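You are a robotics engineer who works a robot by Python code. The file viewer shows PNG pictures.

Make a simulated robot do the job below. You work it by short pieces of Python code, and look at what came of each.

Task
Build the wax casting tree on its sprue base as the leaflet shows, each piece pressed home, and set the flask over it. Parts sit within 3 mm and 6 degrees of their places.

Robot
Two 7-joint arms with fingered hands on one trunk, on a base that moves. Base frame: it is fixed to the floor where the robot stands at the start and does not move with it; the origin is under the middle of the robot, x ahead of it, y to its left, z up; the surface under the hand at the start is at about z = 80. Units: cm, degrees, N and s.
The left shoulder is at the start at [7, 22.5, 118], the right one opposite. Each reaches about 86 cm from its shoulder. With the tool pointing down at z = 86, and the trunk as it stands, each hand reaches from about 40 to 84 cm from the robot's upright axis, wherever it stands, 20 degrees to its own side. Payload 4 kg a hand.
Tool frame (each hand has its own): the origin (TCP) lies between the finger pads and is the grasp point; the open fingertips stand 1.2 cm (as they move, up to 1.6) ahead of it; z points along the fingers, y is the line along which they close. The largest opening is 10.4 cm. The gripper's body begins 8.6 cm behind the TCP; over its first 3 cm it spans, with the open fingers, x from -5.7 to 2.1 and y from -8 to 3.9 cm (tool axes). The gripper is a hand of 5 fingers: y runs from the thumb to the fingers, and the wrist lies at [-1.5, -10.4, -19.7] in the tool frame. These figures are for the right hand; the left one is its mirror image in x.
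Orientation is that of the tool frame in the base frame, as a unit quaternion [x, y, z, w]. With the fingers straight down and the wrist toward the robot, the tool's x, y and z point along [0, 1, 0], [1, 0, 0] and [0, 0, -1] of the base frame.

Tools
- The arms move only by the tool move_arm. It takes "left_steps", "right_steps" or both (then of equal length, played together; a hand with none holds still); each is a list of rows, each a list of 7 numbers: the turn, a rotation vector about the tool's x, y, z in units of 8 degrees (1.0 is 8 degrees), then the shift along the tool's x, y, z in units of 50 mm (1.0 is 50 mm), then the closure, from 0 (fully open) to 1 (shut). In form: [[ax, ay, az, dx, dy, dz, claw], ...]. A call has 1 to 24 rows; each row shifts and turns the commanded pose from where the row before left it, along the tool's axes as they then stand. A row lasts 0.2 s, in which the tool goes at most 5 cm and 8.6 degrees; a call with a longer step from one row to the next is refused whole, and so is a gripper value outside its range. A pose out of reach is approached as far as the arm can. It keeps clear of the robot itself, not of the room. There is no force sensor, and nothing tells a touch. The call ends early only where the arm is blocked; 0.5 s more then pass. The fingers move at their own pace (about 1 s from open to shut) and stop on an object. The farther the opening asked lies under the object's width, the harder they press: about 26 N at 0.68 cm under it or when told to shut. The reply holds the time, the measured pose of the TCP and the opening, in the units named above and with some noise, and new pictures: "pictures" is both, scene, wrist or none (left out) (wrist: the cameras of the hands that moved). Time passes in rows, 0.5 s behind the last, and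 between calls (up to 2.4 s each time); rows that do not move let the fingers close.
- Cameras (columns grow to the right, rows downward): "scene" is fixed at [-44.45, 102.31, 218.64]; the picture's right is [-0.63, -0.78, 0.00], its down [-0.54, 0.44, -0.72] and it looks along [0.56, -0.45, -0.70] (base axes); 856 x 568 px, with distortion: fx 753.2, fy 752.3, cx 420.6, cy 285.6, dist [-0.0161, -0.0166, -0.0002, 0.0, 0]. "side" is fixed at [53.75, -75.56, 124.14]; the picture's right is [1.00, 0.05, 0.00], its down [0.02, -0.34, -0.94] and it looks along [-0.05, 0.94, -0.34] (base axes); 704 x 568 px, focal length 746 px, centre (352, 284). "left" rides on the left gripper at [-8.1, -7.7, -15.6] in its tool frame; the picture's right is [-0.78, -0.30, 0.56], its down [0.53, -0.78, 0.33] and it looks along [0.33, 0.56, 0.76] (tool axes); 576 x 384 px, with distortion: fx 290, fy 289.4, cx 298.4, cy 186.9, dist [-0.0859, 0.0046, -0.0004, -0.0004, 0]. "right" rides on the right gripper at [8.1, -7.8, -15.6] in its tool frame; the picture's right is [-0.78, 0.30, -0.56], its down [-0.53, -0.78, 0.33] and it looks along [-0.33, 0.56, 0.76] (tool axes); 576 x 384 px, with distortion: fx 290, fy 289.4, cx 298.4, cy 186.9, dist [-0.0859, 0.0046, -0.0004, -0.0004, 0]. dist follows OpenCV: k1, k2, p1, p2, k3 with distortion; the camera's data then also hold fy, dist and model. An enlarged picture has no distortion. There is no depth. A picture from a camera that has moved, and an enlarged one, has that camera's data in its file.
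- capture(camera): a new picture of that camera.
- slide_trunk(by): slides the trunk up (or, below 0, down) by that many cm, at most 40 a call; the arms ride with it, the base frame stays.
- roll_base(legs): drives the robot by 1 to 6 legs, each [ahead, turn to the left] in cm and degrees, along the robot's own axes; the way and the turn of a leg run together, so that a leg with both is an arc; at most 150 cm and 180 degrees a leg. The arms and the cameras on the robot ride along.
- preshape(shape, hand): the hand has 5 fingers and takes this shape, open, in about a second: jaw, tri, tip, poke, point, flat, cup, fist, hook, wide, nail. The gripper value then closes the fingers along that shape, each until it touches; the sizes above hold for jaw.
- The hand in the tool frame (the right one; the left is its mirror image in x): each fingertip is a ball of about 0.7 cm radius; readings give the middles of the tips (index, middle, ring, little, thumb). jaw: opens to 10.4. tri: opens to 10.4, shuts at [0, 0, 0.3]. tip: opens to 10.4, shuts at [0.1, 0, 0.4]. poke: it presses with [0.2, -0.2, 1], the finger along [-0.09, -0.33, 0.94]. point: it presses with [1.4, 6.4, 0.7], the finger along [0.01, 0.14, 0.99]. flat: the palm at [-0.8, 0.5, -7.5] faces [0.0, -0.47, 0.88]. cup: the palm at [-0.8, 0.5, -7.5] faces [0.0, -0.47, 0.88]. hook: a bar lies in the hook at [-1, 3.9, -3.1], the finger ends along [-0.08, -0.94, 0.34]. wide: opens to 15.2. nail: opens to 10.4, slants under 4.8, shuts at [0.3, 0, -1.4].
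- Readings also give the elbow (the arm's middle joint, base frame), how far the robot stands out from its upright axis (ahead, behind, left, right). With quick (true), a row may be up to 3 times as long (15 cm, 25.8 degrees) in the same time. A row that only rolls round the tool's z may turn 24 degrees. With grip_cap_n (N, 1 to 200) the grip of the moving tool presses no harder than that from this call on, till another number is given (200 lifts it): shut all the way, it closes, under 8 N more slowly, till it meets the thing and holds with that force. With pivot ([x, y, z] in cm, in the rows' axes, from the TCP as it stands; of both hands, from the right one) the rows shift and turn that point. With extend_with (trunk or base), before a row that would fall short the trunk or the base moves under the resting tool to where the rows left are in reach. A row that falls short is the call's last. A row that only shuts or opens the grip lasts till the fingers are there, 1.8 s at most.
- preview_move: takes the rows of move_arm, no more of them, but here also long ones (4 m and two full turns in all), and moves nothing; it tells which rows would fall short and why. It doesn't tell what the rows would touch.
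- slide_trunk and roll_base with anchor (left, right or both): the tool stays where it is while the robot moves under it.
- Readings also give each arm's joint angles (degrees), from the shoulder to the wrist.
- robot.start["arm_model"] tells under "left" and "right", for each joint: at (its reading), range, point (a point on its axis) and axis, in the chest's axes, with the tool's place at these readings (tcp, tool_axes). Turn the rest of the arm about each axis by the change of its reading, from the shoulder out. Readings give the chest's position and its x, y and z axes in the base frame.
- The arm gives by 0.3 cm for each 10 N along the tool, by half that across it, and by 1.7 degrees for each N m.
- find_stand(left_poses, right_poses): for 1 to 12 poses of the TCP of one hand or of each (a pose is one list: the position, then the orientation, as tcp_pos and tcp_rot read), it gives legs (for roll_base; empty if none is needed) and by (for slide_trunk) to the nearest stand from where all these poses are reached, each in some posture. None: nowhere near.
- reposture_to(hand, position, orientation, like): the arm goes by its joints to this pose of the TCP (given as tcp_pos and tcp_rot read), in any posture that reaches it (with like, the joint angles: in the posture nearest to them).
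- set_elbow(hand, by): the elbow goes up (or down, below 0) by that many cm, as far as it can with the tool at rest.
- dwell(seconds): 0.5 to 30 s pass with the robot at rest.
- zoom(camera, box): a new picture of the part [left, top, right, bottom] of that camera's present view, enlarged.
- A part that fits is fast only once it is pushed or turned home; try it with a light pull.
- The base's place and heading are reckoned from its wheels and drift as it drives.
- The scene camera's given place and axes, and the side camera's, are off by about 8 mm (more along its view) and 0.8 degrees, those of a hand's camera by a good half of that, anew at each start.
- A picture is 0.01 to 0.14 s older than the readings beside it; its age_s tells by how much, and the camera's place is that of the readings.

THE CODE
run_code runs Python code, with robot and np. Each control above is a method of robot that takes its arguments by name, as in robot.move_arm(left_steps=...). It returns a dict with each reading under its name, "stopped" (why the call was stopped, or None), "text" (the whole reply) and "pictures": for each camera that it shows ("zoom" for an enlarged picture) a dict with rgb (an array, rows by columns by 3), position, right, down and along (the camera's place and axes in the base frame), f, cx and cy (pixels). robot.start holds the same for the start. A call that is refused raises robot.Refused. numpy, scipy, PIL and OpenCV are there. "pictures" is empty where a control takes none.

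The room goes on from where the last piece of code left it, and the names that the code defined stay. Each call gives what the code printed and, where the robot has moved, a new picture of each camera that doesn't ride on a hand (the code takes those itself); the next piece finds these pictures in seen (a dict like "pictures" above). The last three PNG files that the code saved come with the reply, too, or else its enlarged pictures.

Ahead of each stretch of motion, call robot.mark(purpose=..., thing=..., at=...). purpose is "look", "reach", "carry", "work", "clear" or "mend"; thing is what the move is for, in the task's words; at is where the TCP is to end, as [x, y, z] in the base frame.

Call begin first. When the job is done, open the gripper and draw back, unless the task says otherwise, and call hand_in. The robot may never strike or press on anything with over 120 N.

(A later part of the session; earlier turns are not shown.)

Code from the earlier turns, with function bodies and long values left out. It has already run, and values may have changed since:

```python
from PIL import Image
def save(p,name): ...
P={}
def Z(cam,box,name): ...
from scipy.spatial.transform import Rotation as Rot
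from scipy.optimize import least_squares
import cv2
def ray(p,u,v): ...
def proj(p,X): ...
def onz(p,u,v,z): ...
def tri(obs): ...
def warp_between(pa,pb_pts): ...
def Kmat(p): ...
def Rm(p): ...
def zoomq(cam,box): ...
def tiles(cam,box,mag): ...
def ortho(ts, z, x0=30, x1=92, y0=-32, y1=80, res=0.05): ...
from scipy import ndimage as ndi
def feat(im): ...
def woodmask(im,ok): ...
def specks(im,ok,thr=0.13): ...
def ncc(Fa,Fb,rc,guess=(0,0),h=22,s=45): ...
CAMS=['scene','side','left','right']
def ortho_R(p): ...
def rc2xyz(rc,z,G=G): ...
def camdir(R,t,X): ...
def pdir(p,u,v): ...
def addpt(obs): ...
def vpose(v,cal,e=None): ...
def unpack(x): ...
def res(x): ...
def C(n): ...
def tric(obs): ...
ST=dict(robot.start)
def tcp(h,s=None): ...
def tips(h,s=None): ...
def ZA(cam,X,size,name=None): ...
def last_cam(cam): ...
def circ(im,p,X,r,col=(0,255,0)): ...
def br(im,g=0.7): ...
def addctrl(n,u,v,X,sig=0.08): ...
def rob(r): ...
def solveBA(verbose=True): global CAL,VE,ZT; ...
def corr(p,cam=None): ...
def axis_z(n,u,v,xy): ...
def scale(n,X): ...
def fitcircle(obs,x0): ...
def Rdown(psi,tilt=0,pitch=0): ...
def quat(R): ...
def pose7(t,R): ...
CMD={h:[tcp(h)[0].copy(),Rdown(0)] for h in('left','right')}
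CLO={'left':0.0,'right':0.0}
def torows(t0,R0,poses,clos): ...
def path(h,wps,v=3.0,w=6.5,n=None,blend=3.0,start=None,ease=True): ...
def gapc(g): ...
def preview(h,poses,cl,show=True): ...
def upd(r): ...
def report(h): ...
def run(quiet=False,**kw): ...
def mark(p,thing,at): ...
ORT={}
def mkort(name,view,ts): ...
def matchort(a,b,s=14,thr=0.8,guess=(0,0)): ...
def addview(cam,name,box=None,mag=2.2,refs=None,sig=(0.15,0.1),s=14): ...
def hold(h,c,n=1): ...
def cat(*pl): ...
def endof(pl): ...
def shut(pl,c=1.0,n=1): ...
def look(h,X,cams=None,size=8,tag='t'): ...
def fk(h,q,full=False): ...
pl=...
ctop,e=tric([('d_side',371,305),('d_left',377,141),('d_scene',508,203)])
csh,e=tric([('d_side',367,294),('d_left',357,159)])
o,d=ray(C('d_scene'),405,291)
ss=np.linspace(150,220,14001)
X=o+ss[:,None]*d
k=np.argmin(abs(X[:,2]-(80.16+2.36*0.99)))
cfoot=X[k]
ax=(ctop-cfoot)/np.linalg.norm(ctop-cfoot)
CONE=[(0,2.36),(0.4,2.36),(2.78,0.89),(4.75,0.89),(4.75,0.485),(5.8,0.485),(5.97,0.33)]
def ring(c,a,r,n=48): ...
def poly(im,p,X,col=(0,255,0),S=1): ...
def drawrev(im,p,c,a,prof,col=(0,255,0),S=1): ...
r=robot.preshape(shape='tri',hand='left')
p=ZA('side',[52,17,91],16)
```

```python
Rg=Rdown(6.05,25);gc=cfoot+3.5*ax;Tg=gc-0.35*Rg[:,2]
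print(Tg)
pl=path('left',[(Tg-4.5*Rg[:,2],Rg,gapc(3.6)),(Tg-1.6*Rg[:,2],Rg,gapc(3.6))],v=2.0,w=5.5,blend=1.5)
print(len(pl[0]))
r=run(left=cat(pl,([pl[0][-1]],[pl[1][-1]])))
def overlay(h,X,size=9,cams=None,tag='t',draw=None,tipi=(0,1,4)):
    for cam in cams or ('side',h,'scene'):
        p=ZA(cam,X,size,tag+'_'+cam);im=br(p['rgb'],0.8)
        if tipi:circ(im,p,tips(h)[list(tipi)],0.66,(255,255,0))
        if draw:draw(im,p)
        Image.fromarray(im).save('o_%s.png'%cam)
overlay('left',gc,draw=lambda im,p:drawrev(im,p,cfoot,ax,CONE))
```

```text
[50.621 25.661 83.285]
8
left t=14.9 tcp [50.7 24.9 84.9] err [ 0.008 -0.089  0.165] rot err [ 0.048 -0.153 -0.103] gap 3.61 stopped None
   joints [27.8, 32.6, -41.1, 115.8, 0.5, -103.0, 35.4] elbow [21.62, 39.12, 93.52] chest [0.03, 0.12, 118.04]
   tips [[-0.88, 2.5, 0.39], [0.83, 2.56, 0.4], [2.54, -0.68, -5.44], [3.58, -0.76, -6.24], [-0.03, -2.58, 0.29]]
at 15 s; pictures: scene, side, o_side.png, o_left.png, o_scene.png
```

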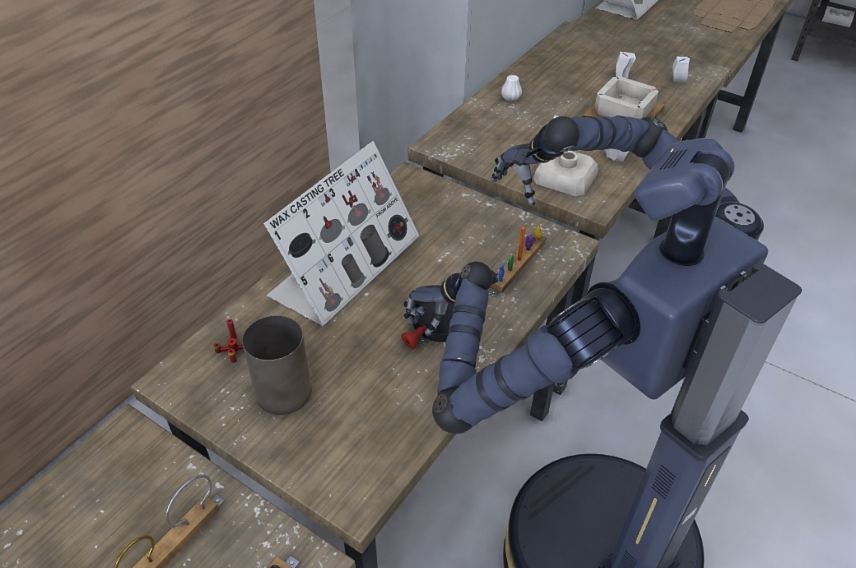

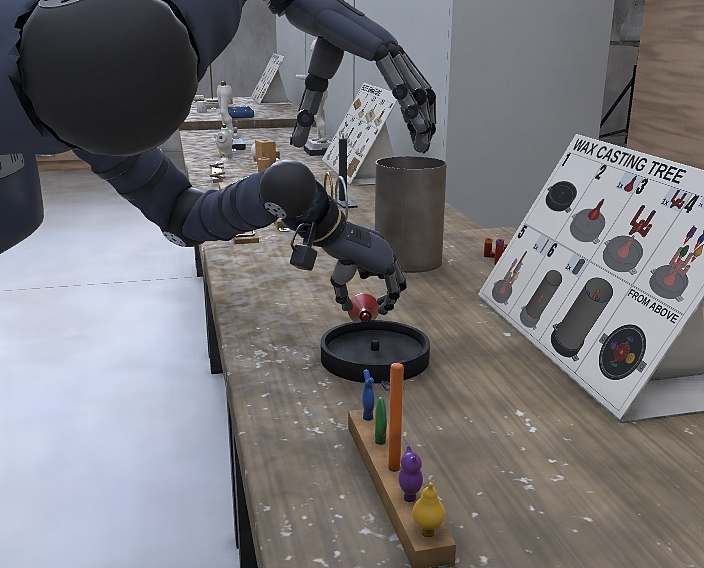

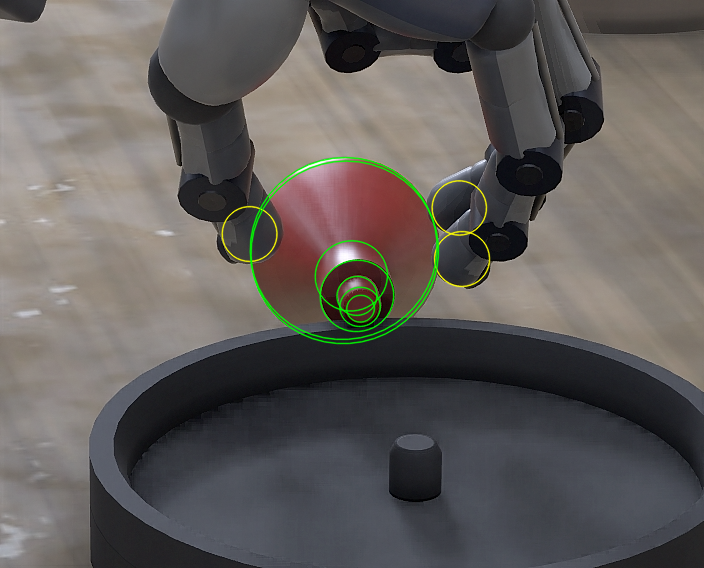

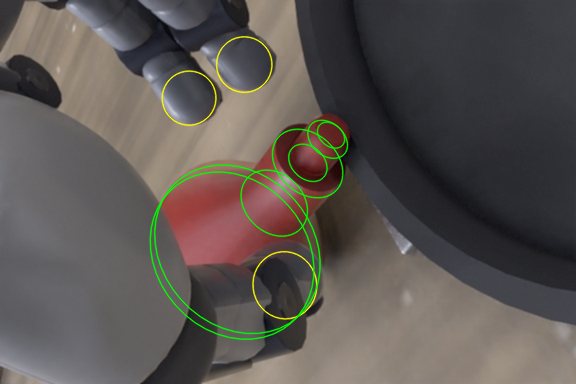

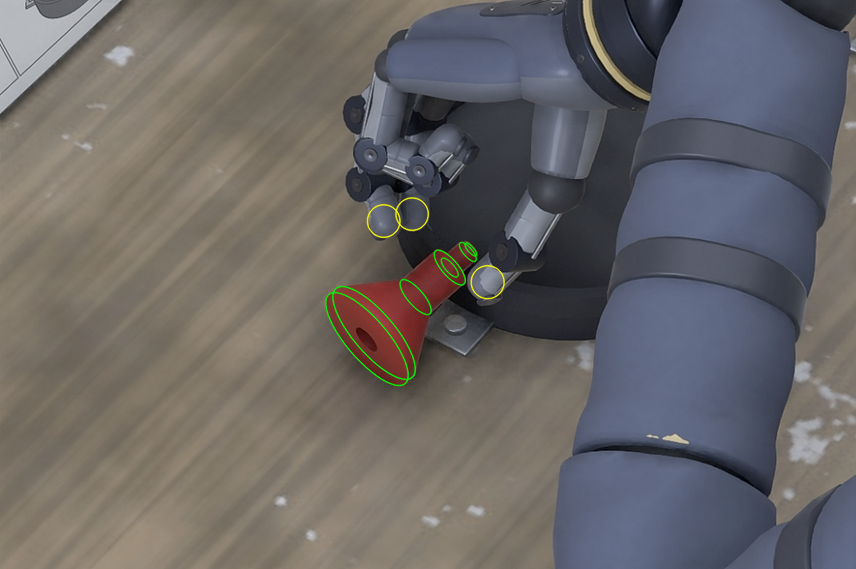

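```python
def clean():
    # keep the automatic zoom files out of the reply
    Image.fromarray(np.zeros((8,8,3),np.uint8)).save('none.png')
addview('left','L3',box=[130,0,576,384],sig=(0.1,0.06),s=18)
solveBA()
for cam in ('left',):
    p=P['t_'+cam];im=br(p['rgb'],0.8);circ(im,p,tips('left')[[0,1,4]],0.66,(255,255,0));drawrev(im,p,cfoot,ax,CONE)
    drawrev(im,p,[52.31,16.89,82.75],[0,0,1],[(0,7.35),(0,6.75)],(0,255,255));Image.fromarray(im).save('o_%s.png'%cam)
Image.fromarray(cv2.resize(ORT['L3']['im'],None,fx=0.4,fy=0.4,interpolation=cv2.INTER_AREA)).save('o0.png')
print(tric([('t_side',361,307),('t_left',335,131),('t_scene',469,251)]))
```

```text
L3 scene 6 [-0.012 -0.242]
   L3 side 7 [ 0.079 -0.228]
   L3 left 10 [ 0.092 -0.222]
   L3 right 4 [-0.118 -0.245]
   L3 scene1 5 [ 0.099 -0.141]
   L3 L1 6 [-0.065 -0.263]
   L3 L2 6 [ 0.    -0.216]
scene [-0.16  -0.226 -0.427] [ 0.561  0.071 -0.747]
side [ 0.155 -0.004 -0.285] [0.23  0.137 0.346]
left [ 0.129  0.012 -0.234] [-0.231 -0.199  0.106]
right [-0.156  0.532  0.133] [ 0.068 -0.646  0.804]
 view left [ 0.02  -0.029 -0.026] [ 0.045 -0.056  0.008]
 view right [-0.115 -0.062 -0.108] [ 0.089  0.002 -0.033]
 view L1 [-0.047  0.079 -0.033] [ 0.084 -0.045 -0.039]
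 view L2 [-0.014 -0.024  0.031] [ 0.015 -0.011  0.005]
 view L3 [-0.005 -0.055  0.015] [-0.041  0.026  0.03 ]
ZT 80.1161257314783 +- 0.058957627657890775 pair med [0.215 0.204 0.132 0.166 0.123 0.195 0.233 0.315 0.263 0.246 0.141 0.369 0.329 0.153 0.345 0.175 0.283 0.206 0.263 0.226 0.331 0.226 0.367 0.231
 0.523]
ctrl [0.014 0.067 0.022 0.089 0.159 0.109 0.161 0.054 0.053 0.202 0.028 0.072]
(array([50.868, 23.474, 83.225]), array([0.038, 0.019, 0.023]))
at 15 s; pictures: o_left.png, o0.png
```

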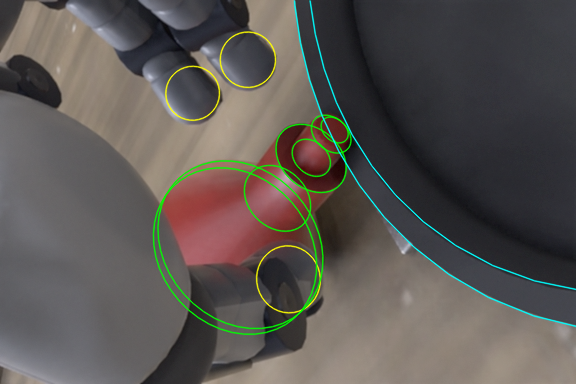

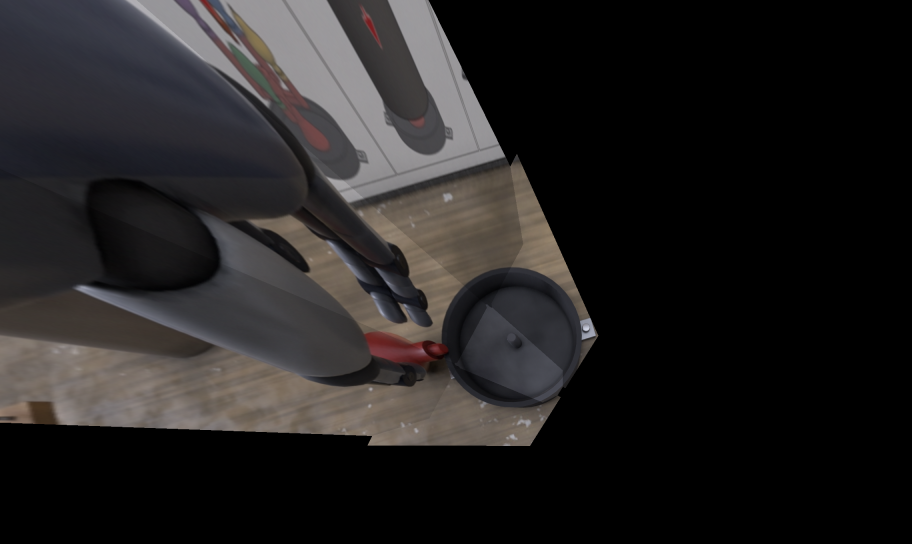

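```python
def err(h): return tcp(h)[0]-CMD[h][0]
Tg2=Tg+[0.02,0.02,-0.04]
pl=path('left',[(Tg2-0.6*err('left'),Rg,gapc(3.0))],v=0.7)
r=run(left=cat(pl,([pl[0][-1]],[pl[1][-1]])))
e=tcp('left')[0]-Tg2;print('miss',e,'in tool',e@Rg)
if np.abs(e@Rg).max()<0.2:
    r=run(left=hold('left',1.0),grip_cap_n=6)
overlay('left',gc,draw=lambda im,p:drawrev(im,p,cfoot+[0.03,0.02,-0.04],ax,CONE))
```

```text
left t=16.0 tcp [50.51 25.72 83.23] err [-0.126 -0.015  0.084] rot err [-0.135 -0.022  0.009] gap 3.12 stopped None
   joints [25.8, 33.7, -41.0, 115.0, 0.0, -100.1, 36.2] elbow [20.53, 39.75, 93.3] chest [0.03, 0.12, 118.04]
   tips [[-0.92, 2.17, 0.41], [0.92, 2.15, 0.37], [2.52, -0.66, -5.61], [3.68, -0.78, -6.15], [-0.01, -2.28, 0.24]]
miss [-0.131  0.039 -0.015] in tool [ 0.041 -0.126  0.036]
left t=17.5 tcp [50.52 25.72 83.21] err [-0.116 -0.015  0.064] rot err [-0.135 -0.022  0.009] gap 1.48 stopped None
   joints [25.8, 33.7, -41.0, 114.9, 0.0, -100.1, 36.2] elbow [20.53, 39.75, 93.3] chest [0.03, 0.11, 118.04]
   tips [[-0.88, 1.38, 0.45], [0.93, 1.34, 0.38], [2.52, -0.74, -6.01], [3.64, -0.79, -6.53], [0.04, -1.49, 0.2]]
at 18 s; pictures: scene, side, o_side.png, o_left.png, o_scene.png
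```

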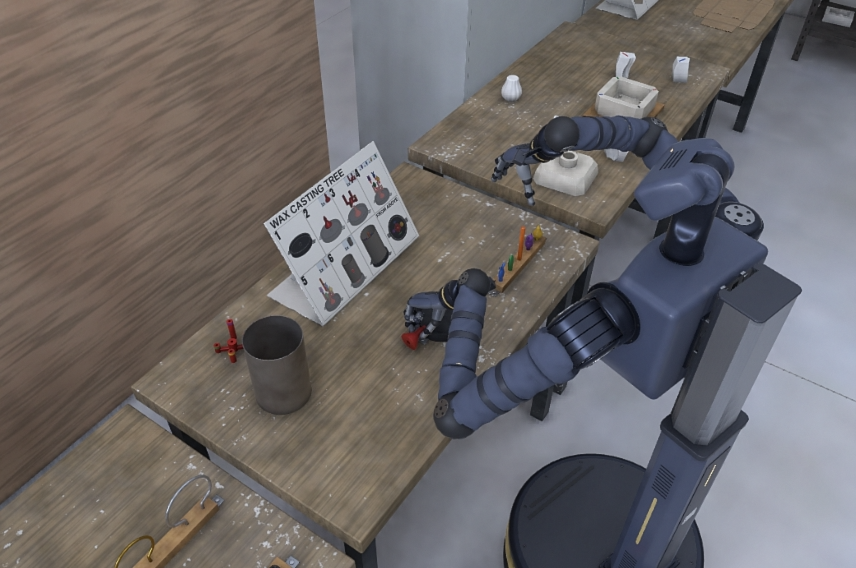

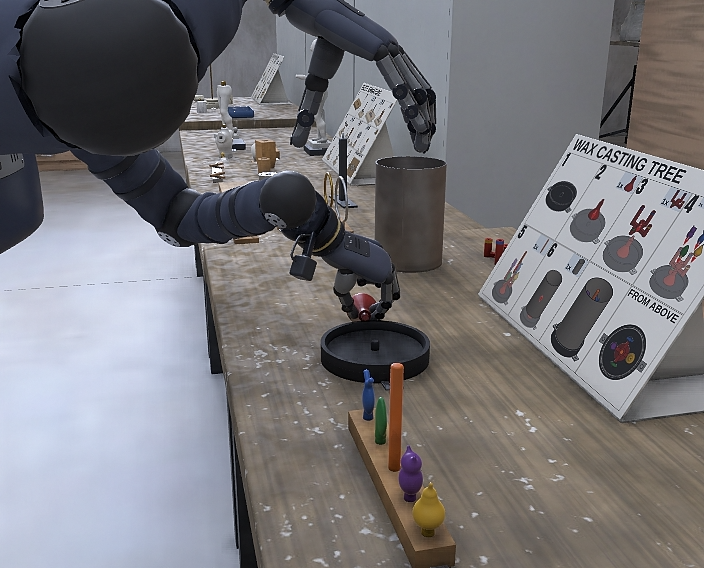

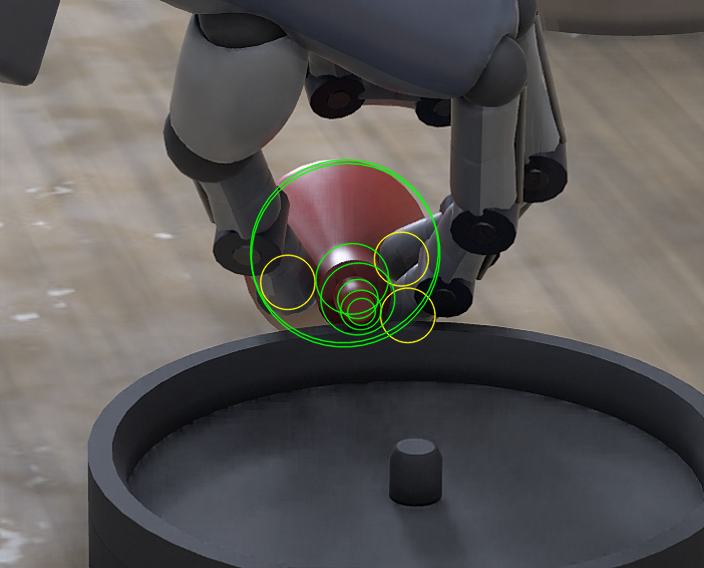

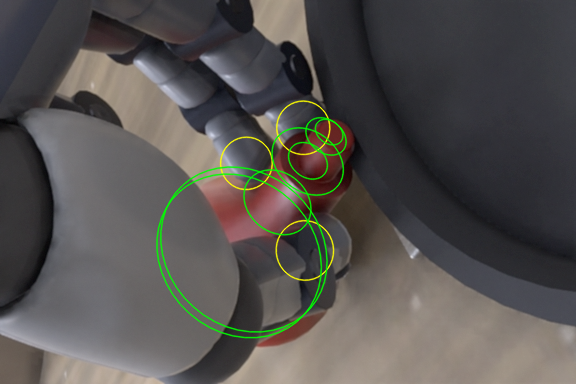

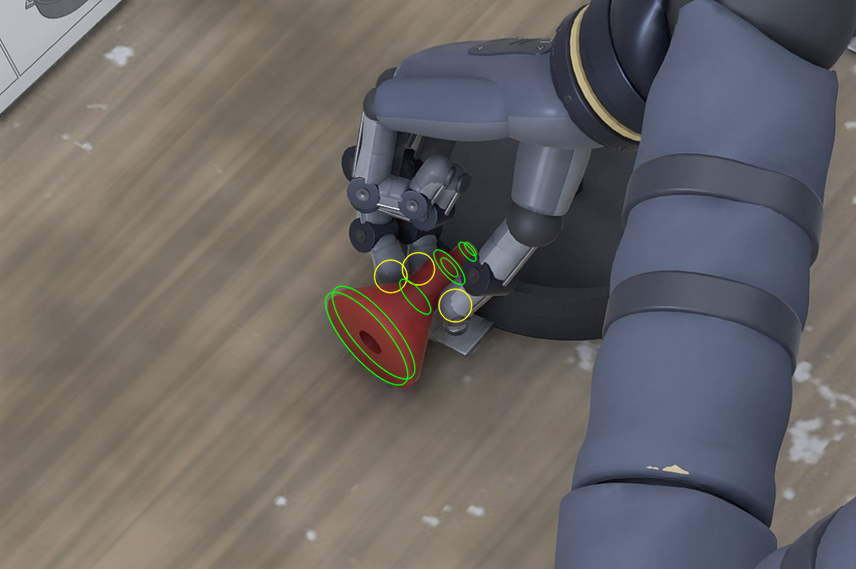

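```python
t0,R0=CMD['left'];Ru=Rdown(6.05,25-82.2)
pl=path('left',[(t0+[0,0.3,1.2],Rdown(6.05,19),None),(t0+[-0.1,1.2,2.6],Rdown(6.05,-15),None),(t0+[-0.2,2.6,2.6],Ru,None)],v=1.0,w=6.5,blend=0.5)
print(len(pl[0]));r=preview('left',*pl)
if 'every row is in reach' in r['text']:
    r=run(left=pl)
    overlay('left',tcp('left')[0]-[0,0,1],size=10)
```

```text
17
every row is in reach
left fingertips at the last pose, as now bent (base frame): [[51.8, 27.6, 86.3], [51.8, 28.6, 84.8], [49.0, 34.6, 86.9], [48.8, 35.6, 86.3], [48.9, 28.0, 85.7]]
left t=21.4 tcp [50.49 28.4  85.86] err [0.054 0.065 0.114] rot err [ 0.013 -0.143  0.122] gap 1.43 stopped None
   joints [-3.5, 36.9, 9.0, 99.5, 86.9, -54.9, 12.7] elbow [7.54, 42.72, 91.7] chest [0.03, 0.13, 118.02]
   tips [[-0.74, 1.15, 0.35], [0.93, 1.34, 0.38], [2.55, -0.55, -6.5], [3.76, -0.62, -7.12], [0.04, -1.49, 0.2]]
at 21 s; pictures: scene, side, o_side.png, o_left.png, o_scene.png
```

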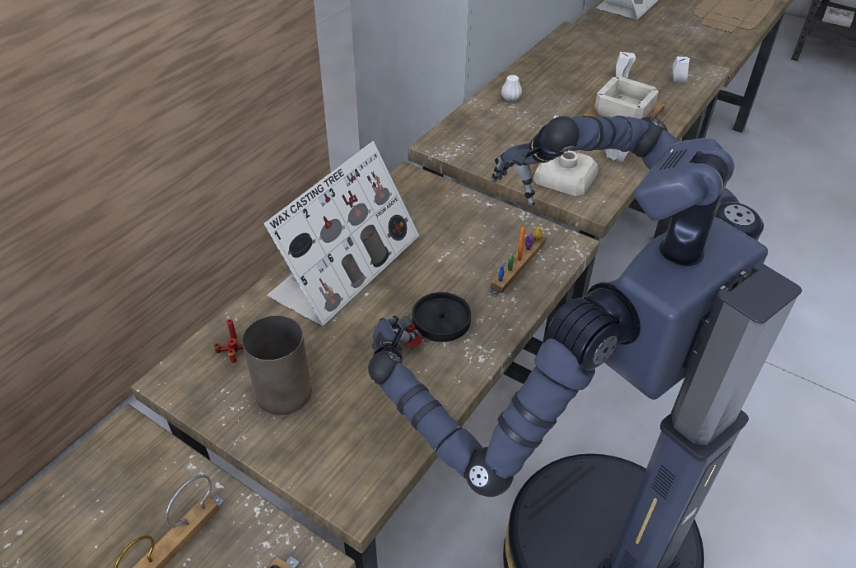

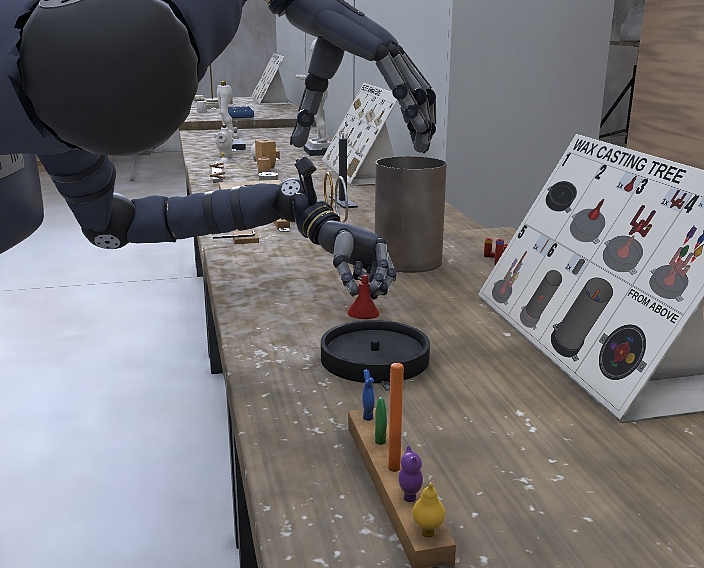

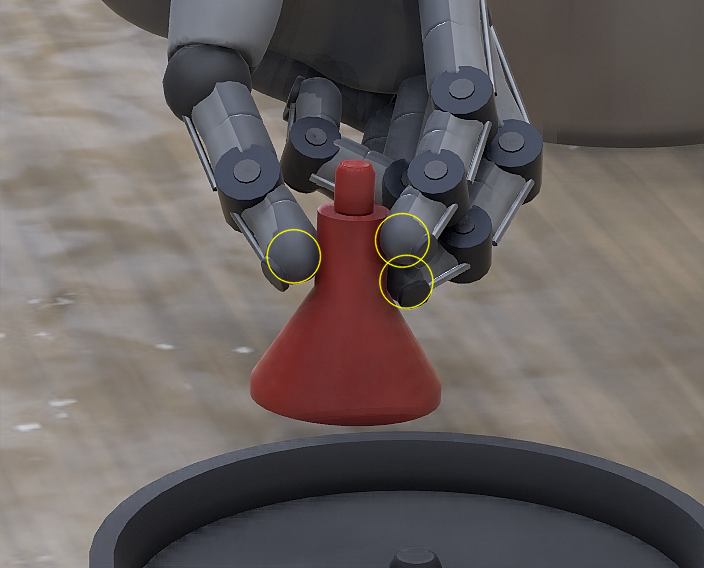

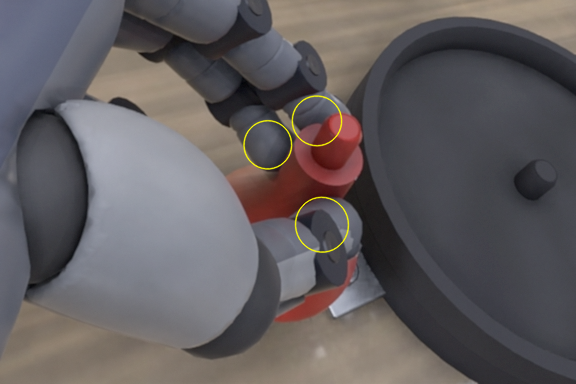

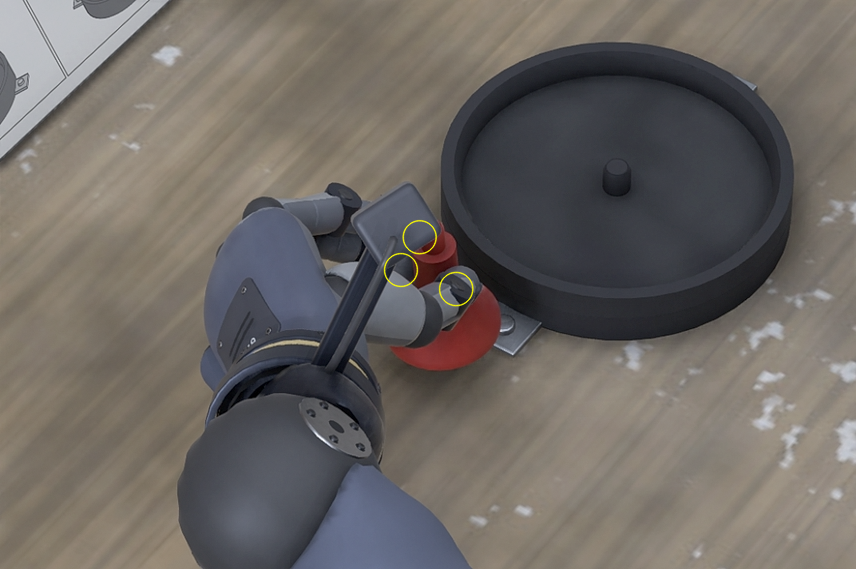

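```python
def sdf_grid(prof,res=0.01,pad=1.5):
    smin=min(s for s,r in prof)-pad;smax=max(s for s,r in prof)+pad;rmax=max(r for s,r in prof)+pad
    ns=int((smax-smin)/res)+1;nr=int(rmax/res)+1
    m=np.zeros((ns,2*nr+1),np.uint8)
    pts=[(nr+r/res,(s-smin)/res) for s,r in prof]+[(nr-r/res,(s-smin)/res) for s,r in prof[::-1]]
    cv2.fillPoly(m,[np.round(np.array(pts)*16).astype(np.int32)],1,shift=4)
    D=(ndi.distance_transform_edt(m==0)-ndi.distance_transform_edt(m>0));D=(D-0.5*np.sign(D)+0.5)*res
    return dict(D=D[:,nr:],smin=smin,res=res,smid=(smin+smax)/2,L=(smax-smin)/2)
def raysdf(o,d,c,a,S,n=90):
    t0=((c+a*S['smid']-o)*d).sum(1);t=t0[:,None]+np.linspace(-S['L'],S['L'],n)[None]
    def ev(t):
        X=o[:,None]+t[...,None]*d[:,None]-c;s=X@a;r=np.sqrt(np.maximum((X*X).sum(-1)-s*s,0))
        return ndi.map_coordinates(S['D'],[(s-S['smin'])/S['res'],r/S['res']],order=1,mode='nearest')
    v=ev(t);k=v.argmin(1);tb=t[np.arange(len(t)),k]
    return ev(tb[:,None]+np.linspace(-1,1,15)[None]*2*S['L']/n).min(1)
def colmask(im,col):
    f=cv2.GaussianBlur(im.astype(np.float32),(0,0),0.8)+4;r,g,b=f[...,0],f[...,1],f[...,2];s=r+g+b
    if col=='red':return (r-g)/s,0.17
    if col=='blue':return (b-r)/s,0.18
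    if col=='green':return (g-r)/s,0.10
    if col=='purple':return (np.minimum(b,r*1.3)-g)/s,0.11
    if col=='yellow':return (g-b)/s,0.15
    if col=='orange':return (r-b)/s,0.27
def edgepts(p,col,step=3,thr=None):
    m,t=colmask(p['rgb'],col);t=thr or t
    cs,_=cv2.findContours((m>t).astype(np.uint8),cv2.RETR_LIST,cv2.CHAIN_APPROX_NONE)
    gy,gx=np.gradient(cv2.GaussianBlur(m,(0,0),1.5));out=[];H,W=m.shape
    for c in cs:
        if len(c)<25:continue
        c=c[::step,0].astype(float);c=c[(c[:,0]>6)&(c[:,1]>6)&(c[:,0]<W-7)&(c[:,1]<H-7)]
        if not len(c):continue
        i=c.astype(int);n=np.stack([gx[i[:,1],i[:,0]],gy[i[:,1],i[:,0]]],1);n/=np.linalg.norm(n,axis=1,keepdims=True)+1e-9
        ts=np.linspace(-3,3,25);Q=c[:,None]+ts[None,:,None]*n[:,None]
        v=np.stack([ndi.map_coordinates(p['rgb'][...,k].astype(float),[Q[...,1],Q[...,0]],order=1) for k in range(3)],-1)
        dv=v[:,-1]-v[:,0];al=((v-v[:,:1])*dv[:,None]).sum(-1)/((dv*dv).sum(-1)[:,None]+1e-6)
        off=3-6*np.clip(al,0,1).mean(1)
        out.append(c+off[:,None]*n)
    return np.concatenate(out) if out else np.zeros((0,2))
def rays(p,uv):
    q=corr(p);d=np.outer((uv[:,0]-q['cx'])/q['f'],q['right'])+np.outer((uv[:,1]-q['cy'])/q['f'],q['down'])+q['along']
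    return np.tile(q['position'],(len(d),1)),d/np.linalg.norm(d,axis=1,keepdims=True)
def axis_from(x,a0):
    u=np.cross(a0,[0,1,0.]) if abs(a0[1])<0.9 else np.cross(a0,[1.,0,0]);u/=np.linalg.norm(u);v=np.cross(a0,u);a=a0+x[0]*u+x[1]*v;return a/np.linalg.norm(a)
def fitrev(names,col,prof,c0,a0,gates=(0.5,0.25,0.12,0.07),show=True,fixaxis=False):
    S=sdf_grid(prof);E={n:edgepts(P[n],col) for n in names};RY={n:rays(P[n],E[n]) for n in names}
    c,a=np.array(c0,float),np.array(a0,float)/np.linalg.norm(a0)
    for g in gates:
        K={n:np.abs(raysdf(*RY[n],c,a,S))<g for n in names}
        o=np.concatenate([RY[n][0][K[n]] for n in names]);d=np.concatenate([RY[n][1][K[n]] for n in names])
        f=lambda x:np.concatenate([raysdf(o,d,c+x[:3],axis_from(x[3:]*(0 if fixaxis else 1),a),S),x*0.01])
        s=least_squares(f,np.zeros(5),loss='cauchy',f_scale=g/4,x_scale=[1,1,1,0.3,0.3],jac=lambda x:np.stack([(f(x+e)-f(x-e))/(2*e.sum()) for e in np.diag([0.01]*3+[0.003]*2)],1),max_nfev=15)
        c,a=c+s.x[:3],axis_from(s.x[3:]*(0 if fixaxis else 1),a)
    ims=[]
    for n in names:
        rr=raysdf(*RY[n],c,a,S);k=abs(rr)<gates[-1];print('  ',n,k.sum(),'of',len(k),'rms %.3f mean %.3f'%(rr[k].std(),rr[k].mean()) if k.any() else '')
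        if show:
            im=br(P[n]['rgb'],0.8);drawrev(im,P[n],c,a,prof if len(prof)<10 else prof[::max(1,len(prof)//6)],(0,255,255))
            for (u,v),kk in zip(E[n],k):cv2.circle(im,(int(round(u)),int(round(v))),1,(0,255,0) if kk else (255,255,0),-1)
            uv=proj(corr(P[n]),c+a*S['smid'])[0];ims.append(cv2.getRectSubPix(im,(380,380),tuple(uv)))
    if show:Image.fromarray(np.concatenate(ims,1)).save('fit.png')
    return c,a
X0=tcp('left')[0]-[0,0.3,1]
ZA('right',X0,9,'t_right')
cc,ca=fitrev(['t_side','t_left','t_scene','t_right'],'red',CONE,[50.3,28.1,82.0],[0.03,0,1])
print(cc,ca,np.degrees(ca[:2]))
```

```text
t_side 218 of 242 rms 0.020 mean 0.001
   t_left 35 of 186 rms 0.042 mean -0.001
   t_scene 81 of 144 rms 0.020 mean 0.015
   t_right 0 of 0 
[50.347 27.746 82.161] [0.03  0.07  0.997] [1.717 4.   ]
at 21 s; pictures: fit.png
```

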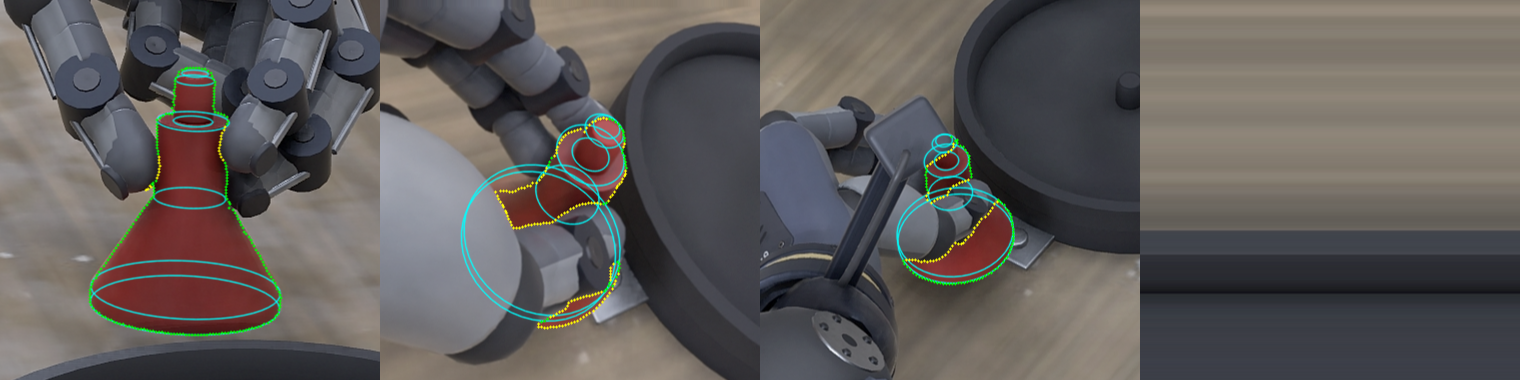

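```python
addview('left','L4',box=[200,0,576,384],sig=(0.1,0.06),s=24)
solveBA()
cc,ca=fitrev(['t_side','t_left','t_scene'],'red',CONE,cc,ca)
print(cc,ca,np.degrees(ca[:2]))
print('peg',tric([('t_left',539,173),('t_scene',617,166),('t_side',416,556),('l_base',259,183),('r_base',228,183)]))
```

```text
L4 scene 73 [-0.148  0.048]
   L4 side 54 [-0.15   0.052]
   L4 left 18 [-0.167  0.057]
   L4 right 71 [-0.156  0.056]
   L4 scene1 88 [-0.151  0.05 ]
   L4 L1 5 [-0.262 -0.018]
   L4 L2 4 [-0.105  0.062]
   L4 L3 6 [-0.15   0.208]
scene [-0.145 -0.232 -0.426] [ 0.589  0.118 -0.709]
side [ 0.151 -0.012 -0.282] [0.244 0.138 0.33 ]
left [ 0.15   0.007 -0.228] [-0.225 -0.24   0.116]
right [-0.157  0.548  0.127] [ 0.058 -0.644  0.806]
 view left [ 0.011 -0.01  -0.01 ] [ 0.012 -0.039 -0.001]
 view right [-0.119 -0.064 -0.109] [ 0.089  0.003 -0.034]
 view L1 [-0.058  0.092 -0.023] [ 0.045 -0.03  -0.048]
 view L2 [-0.024 -0.013  0.042] [-0.025  0.003 -0.005]
 view L3 [-0.012 -0.04   0.039] [-0.078  0.029  0.038]
 view L4 [ 0.023 -0.046  0.019] [ 0.066 -0.002  0.02 ]
ZT 80.1118664453728 +- 0.04721700321001517 pair med [0.247 0.185 0.121 0.156 0.119 0.192 0.225 0.326 0.257 0.272 0.18  0.373 0.292 0.168 0.333 0.198 0.302 0.214 0.234 0.212 0.277 0.224 0.345 0.245
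 0.543 0.351 0.153 0.238 0.243 0.334 0.353 0.284 0.251]
ctrl [0.018 0.059 0.025 0.088 0.151 0.114 0.168 0.06  0.044 0.205 0.027 0.069]
   t_side 218 of 242 rms 0.020 mean -0.000
   t_left 95 of 186 rms 0.018 mean 0.007
   t_scene 80 of 144 rms 0.019 mean 0.018
[50.344 27.738 82.164] [0.032 0.065 0.997] [1.808 3.732]
peg (array([52.349, 16.931, 82.59 ]), array([0.155, 0.108, 0.079, 0.075, 0.024]))
at 21 s; pictures: fit.png
```

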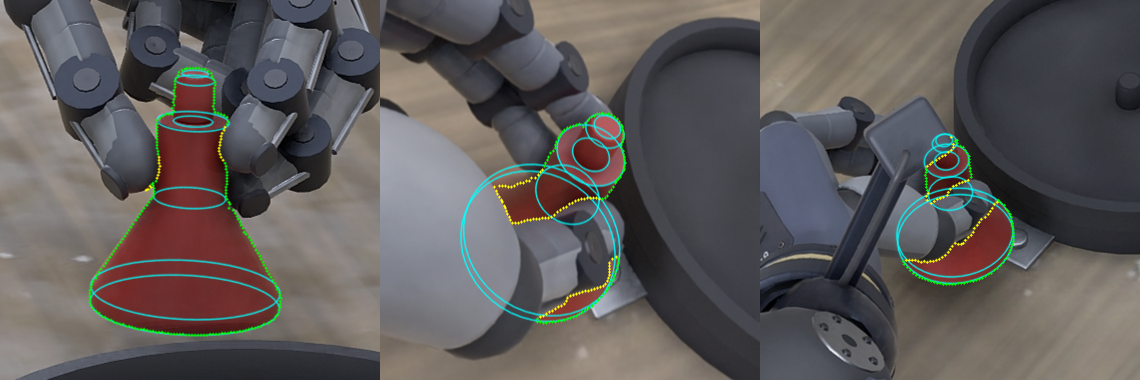

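```python
def crops(names,X,half=1.5,draw=None,out='fit.png',px=400,gamma=0.6,cols=4):
    ims=[]
    for n in names:
        p=P[n];q=corr(p);uv=proj(q,X)[0];sc=((np.array(X)-q['position'])@q['along'])/q['f']
        S=px/(2*half/sc)
        M=np.array([[S,0,px/2-S*uv[0]],[0,S,px/2-S*uv[1]]])
        im=cv2.warpAffine(br(p['rgb'],gamma),M,(px,px),flags=cv2.INTER_CUBIC)
        pp=dict(p);pp['f']=p['f']*S;pp['cx']=p['cx']*S+M[0,2];pp['cy']=p['cy']*S+M[1,2];pp['rgb']=cv2.warpAffine(p['rgb'],M,(px,px),flags=cv2.INTER_CUBIC);P[n+'#']=pp
        if draw:draw(im,pp)
        ims.append(im)
    while len(ims)%cols and len(ims)>cols:ims.append(np.zeros_like(ims[0]))
    Image.fromarray(np.concatenate([np.concatenate(ims[i:i+cols],1) for i in range(0,len(ims),cols)],0)).save(out)
for cam in CAMS:ZA(cam,[52.33,16.9,82.2],3,'peg_'+cam)
PEG=np.array([52.35,16.92,82.67])
PEGPROF=[(0,0.42),(-0.25,0.59),(-1.17,0.59)]
crops(['peg_'+c for c in CAMS],PEG-[0,0,0.5],1.3,lambda im,p:drawrev(im,p,PEG,[0,0,1],PEGPROF),gamma=0.5)
```

```text
at 21 s; pictures: fit.png
```

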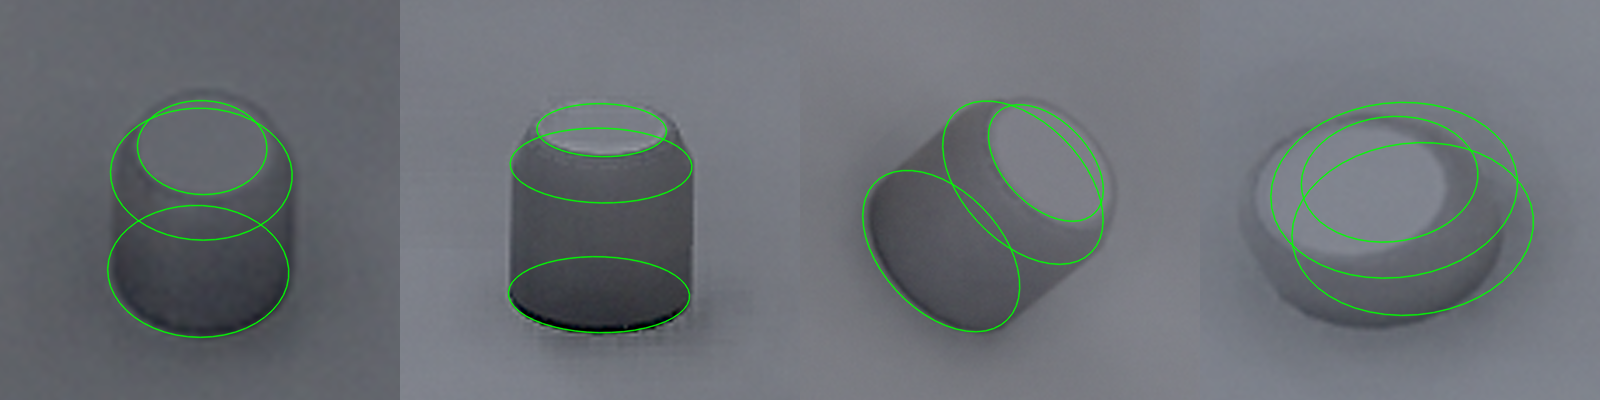

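```python
PEG=np.array([52.36,16.91,82.70]);FLOOR=81.50
def align(a,b=(0,0,1)):
    v=np.cross(a,b);s=np.linalg.norm(v)
    return np.eye(3) if s<1e-9 else Rot.from_rotvec(v/s*np.arctan2(s,np.dot(a,b))).as_matrix()
def goal_for(h,c,a,ct,dyaw=0):
    """commanded pose that brings point c (on the held thing, axis a) to ct with the axis upright"""
    t,R=tcp(h);Q=Rot.from_euler('z',dyaw,degrees=True).as_matrix()@align(a)
    return np.array(ct)+Q@(t-c),Q@CMD[h][1]
def inhand(h,c,a):
    t,R=tcp(h);return R.T@(c-t),R.T@a
def outhand(h,ca_):
    t,R=tcp(h);return t+R@ca_[0],R@ca_[1]
HELD=inhand('left',cc,ca)
T,R=goal_for('left',cc,ca,[*PEG[:2],83.2])
mark('carry','wax sprue cone',T-[0,0,1.7])
t0=CMD['left'][0]
pl=path('left',[(t0+[0,0,2.0],None,None),(T+[0,0.5,1.0],R,None),(T,R,None)],v=1.6,blend=1.0)
r=run(left=cat(pl,([pl[0][-1]],[1.0])))
cc,ca=outhand('left',HELD);print(cc,np.degrees(ca[:2]))
for cam in CAMS:ZA(cam,cc+[0,0,2],9,'t_'+cam)
cc,ca=fitrev(['t_side','t_scene','t_left'],'red',CONE,cc,ca)
print(cc,np.degrees(ca[:2]),'off',cc-PEG)
Image.fromarray(br(P['t_side']['rgb'])).save('o_side.png');Image.fromarray(br(P['t_scene']['rgb'])).save('o_scene.png')
```

```text
left t=24.1 tcp [52.55 17.39 86.77] err [ 0.161  0.061 -0.164] rot err [ 0.035  0.008 -0.243] gap 1.28 stopped None
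   joints [2.9, 30.8, -4.7, 108.9, 63.3, -50.3, 31.0] elbow [10.35, 39.33, 89.98] chest [0.04, 0.12, 118.02]
   tips [[-0.74, 1.15, 0.35], [0.89, 1.38, 0.39], [2.53, -0.42, -6.58], [3.76, -0.62, -7.12], [-0.04, -1.53, 0.27]]
[52.509 16.972 83.036] [ 0.159 -0.027]
   t_side 224 of 319 rms 0.029 mean 0.000
   t_scene 55 of 119 rms 0.024 mean 0.003
   t_left 110 of 219 rms 0.020 mean 0.009
[52.474 16.963 83.096] [-0.154  0.281] off [0.114 0.053 0.396]
at 24 s; pictures: scene, side, fit.png, o_side.png, o_scene.png
```

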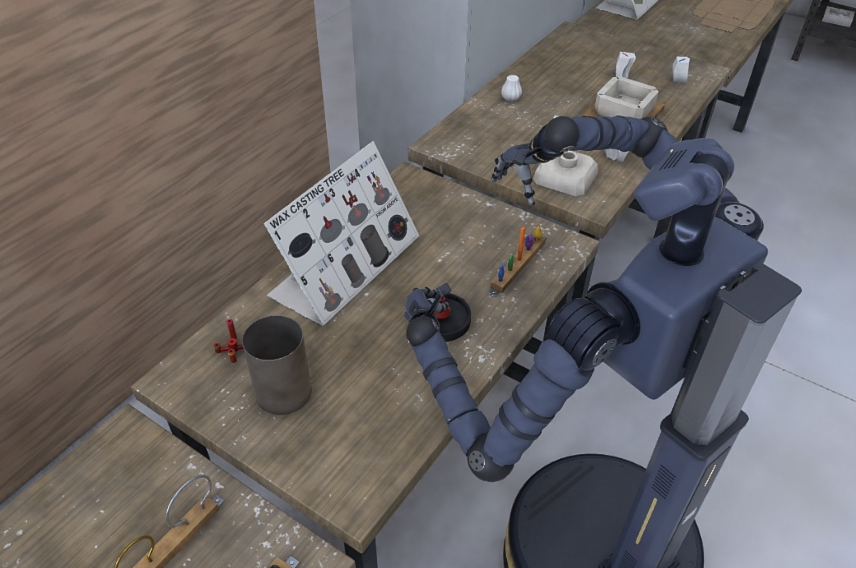

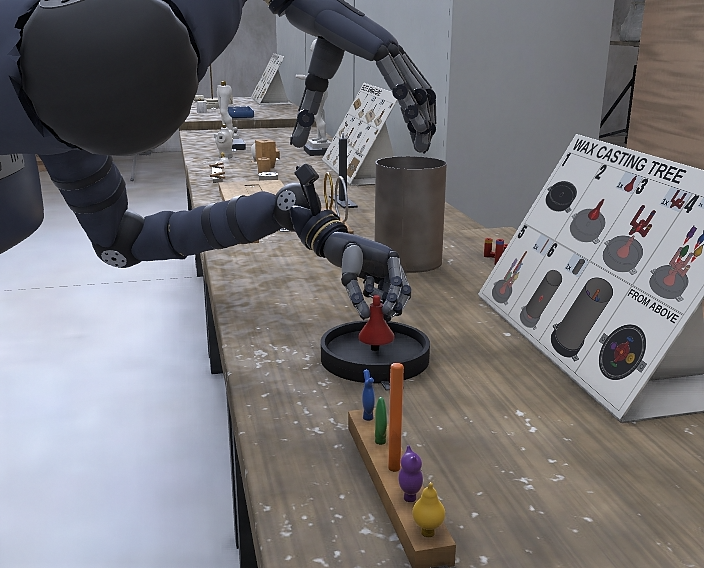

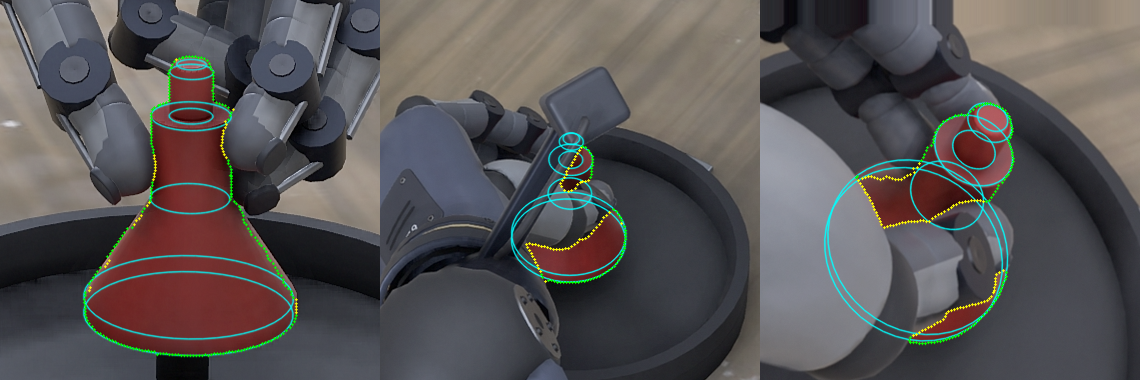

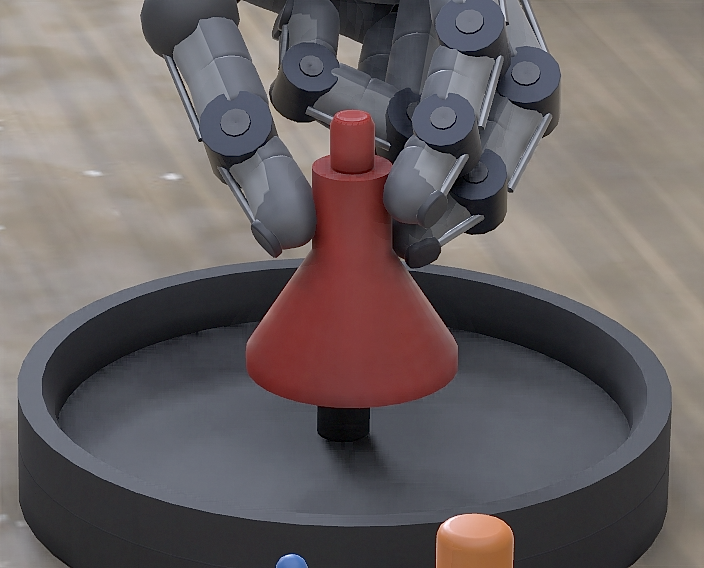

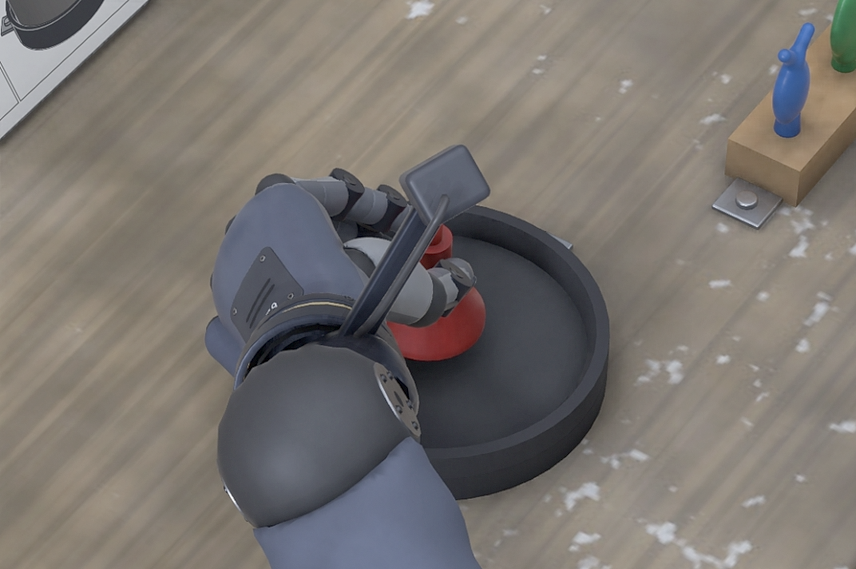

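```python
def step(h,d,n=2,c=None,R=None,quiet=True,**kw):
    pl=path(h,[(CMD[h][0]+np.array(d,float),R,c)],n=n,ease=False)
    return run(**{h:pl},quiet=quiet,**kw)
def state(h):
    c,a=outhand(h,HELD);print('t=%.1f'%ST['time_s'],'part',c,'err',err(h),'gap',ST[h+'_finger_gap'],'tips',[ST[h+'_fingertips'][i] for i in (0,1,4)]);return c
HELD=inhand('left',cc+[0.03,0,0],ca)
c=state('left')
step('left',[PEG[0]-c[0],PEG[1]-c[1],-0.25]);c=state('left')
d=PEG[:2]-c[:2]
if np.linalg.norm(d)<0.2:
    step('left',[*d,-0.75],n=3);c=state('left')
cc,ca=outhand('left',HELD)
for cam in CAMS[:3]:ZA(cam,cc+[0,0,2],9,'t_'+cam)
cc,ca=fitrev(['t_side','t_scene','t_left'],'red',CONE,cc,ca)
print(cc,np.degrees(ca[:2]),'off',cc-PEG)
Image.fromarray(br(P['t_side']['rgb'])).save('o_side.png')
```

```text
t=24.1 part [52.504 16.963 83.096] err [ 0.161  0.061 -0.164] gap 1.28 tips [[-0.74, 1.15, 0.35], [0.89, 1.38, 0.39], [-0.04, -1.53, 0.27]]
t=24.9 part [52.214 16.773 82.996] err [ 0.016 -0.076 -0.014] gap 1.27 tips [[-0.74, 1.15, 0.35], [0.88, 1.28, 0.29], [-0.04, -1.53, 0.27]]
t=25.8 part [52.254 16.933 82.216] err [-0.09  -0.053 -0.044] gap 1.26 tips [[-0.74, 1.15, 0.35], [0.88, 1.28, 0.29], [0.03, -1.58, 0.32]]
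   t_side 237 of 355 rms 0.029 mean 0.006
   t_scene 58 of 118 rms 0.018 mean 0.006
   t_left 118 of 228 rms 0.028 mean 0.001
[52.336 16.937 82.235] [-0.1    0.947] off [-0.024  0.027 -0.465]
at 26 s; pictures: scene, side, fit.png, o_side.png
```

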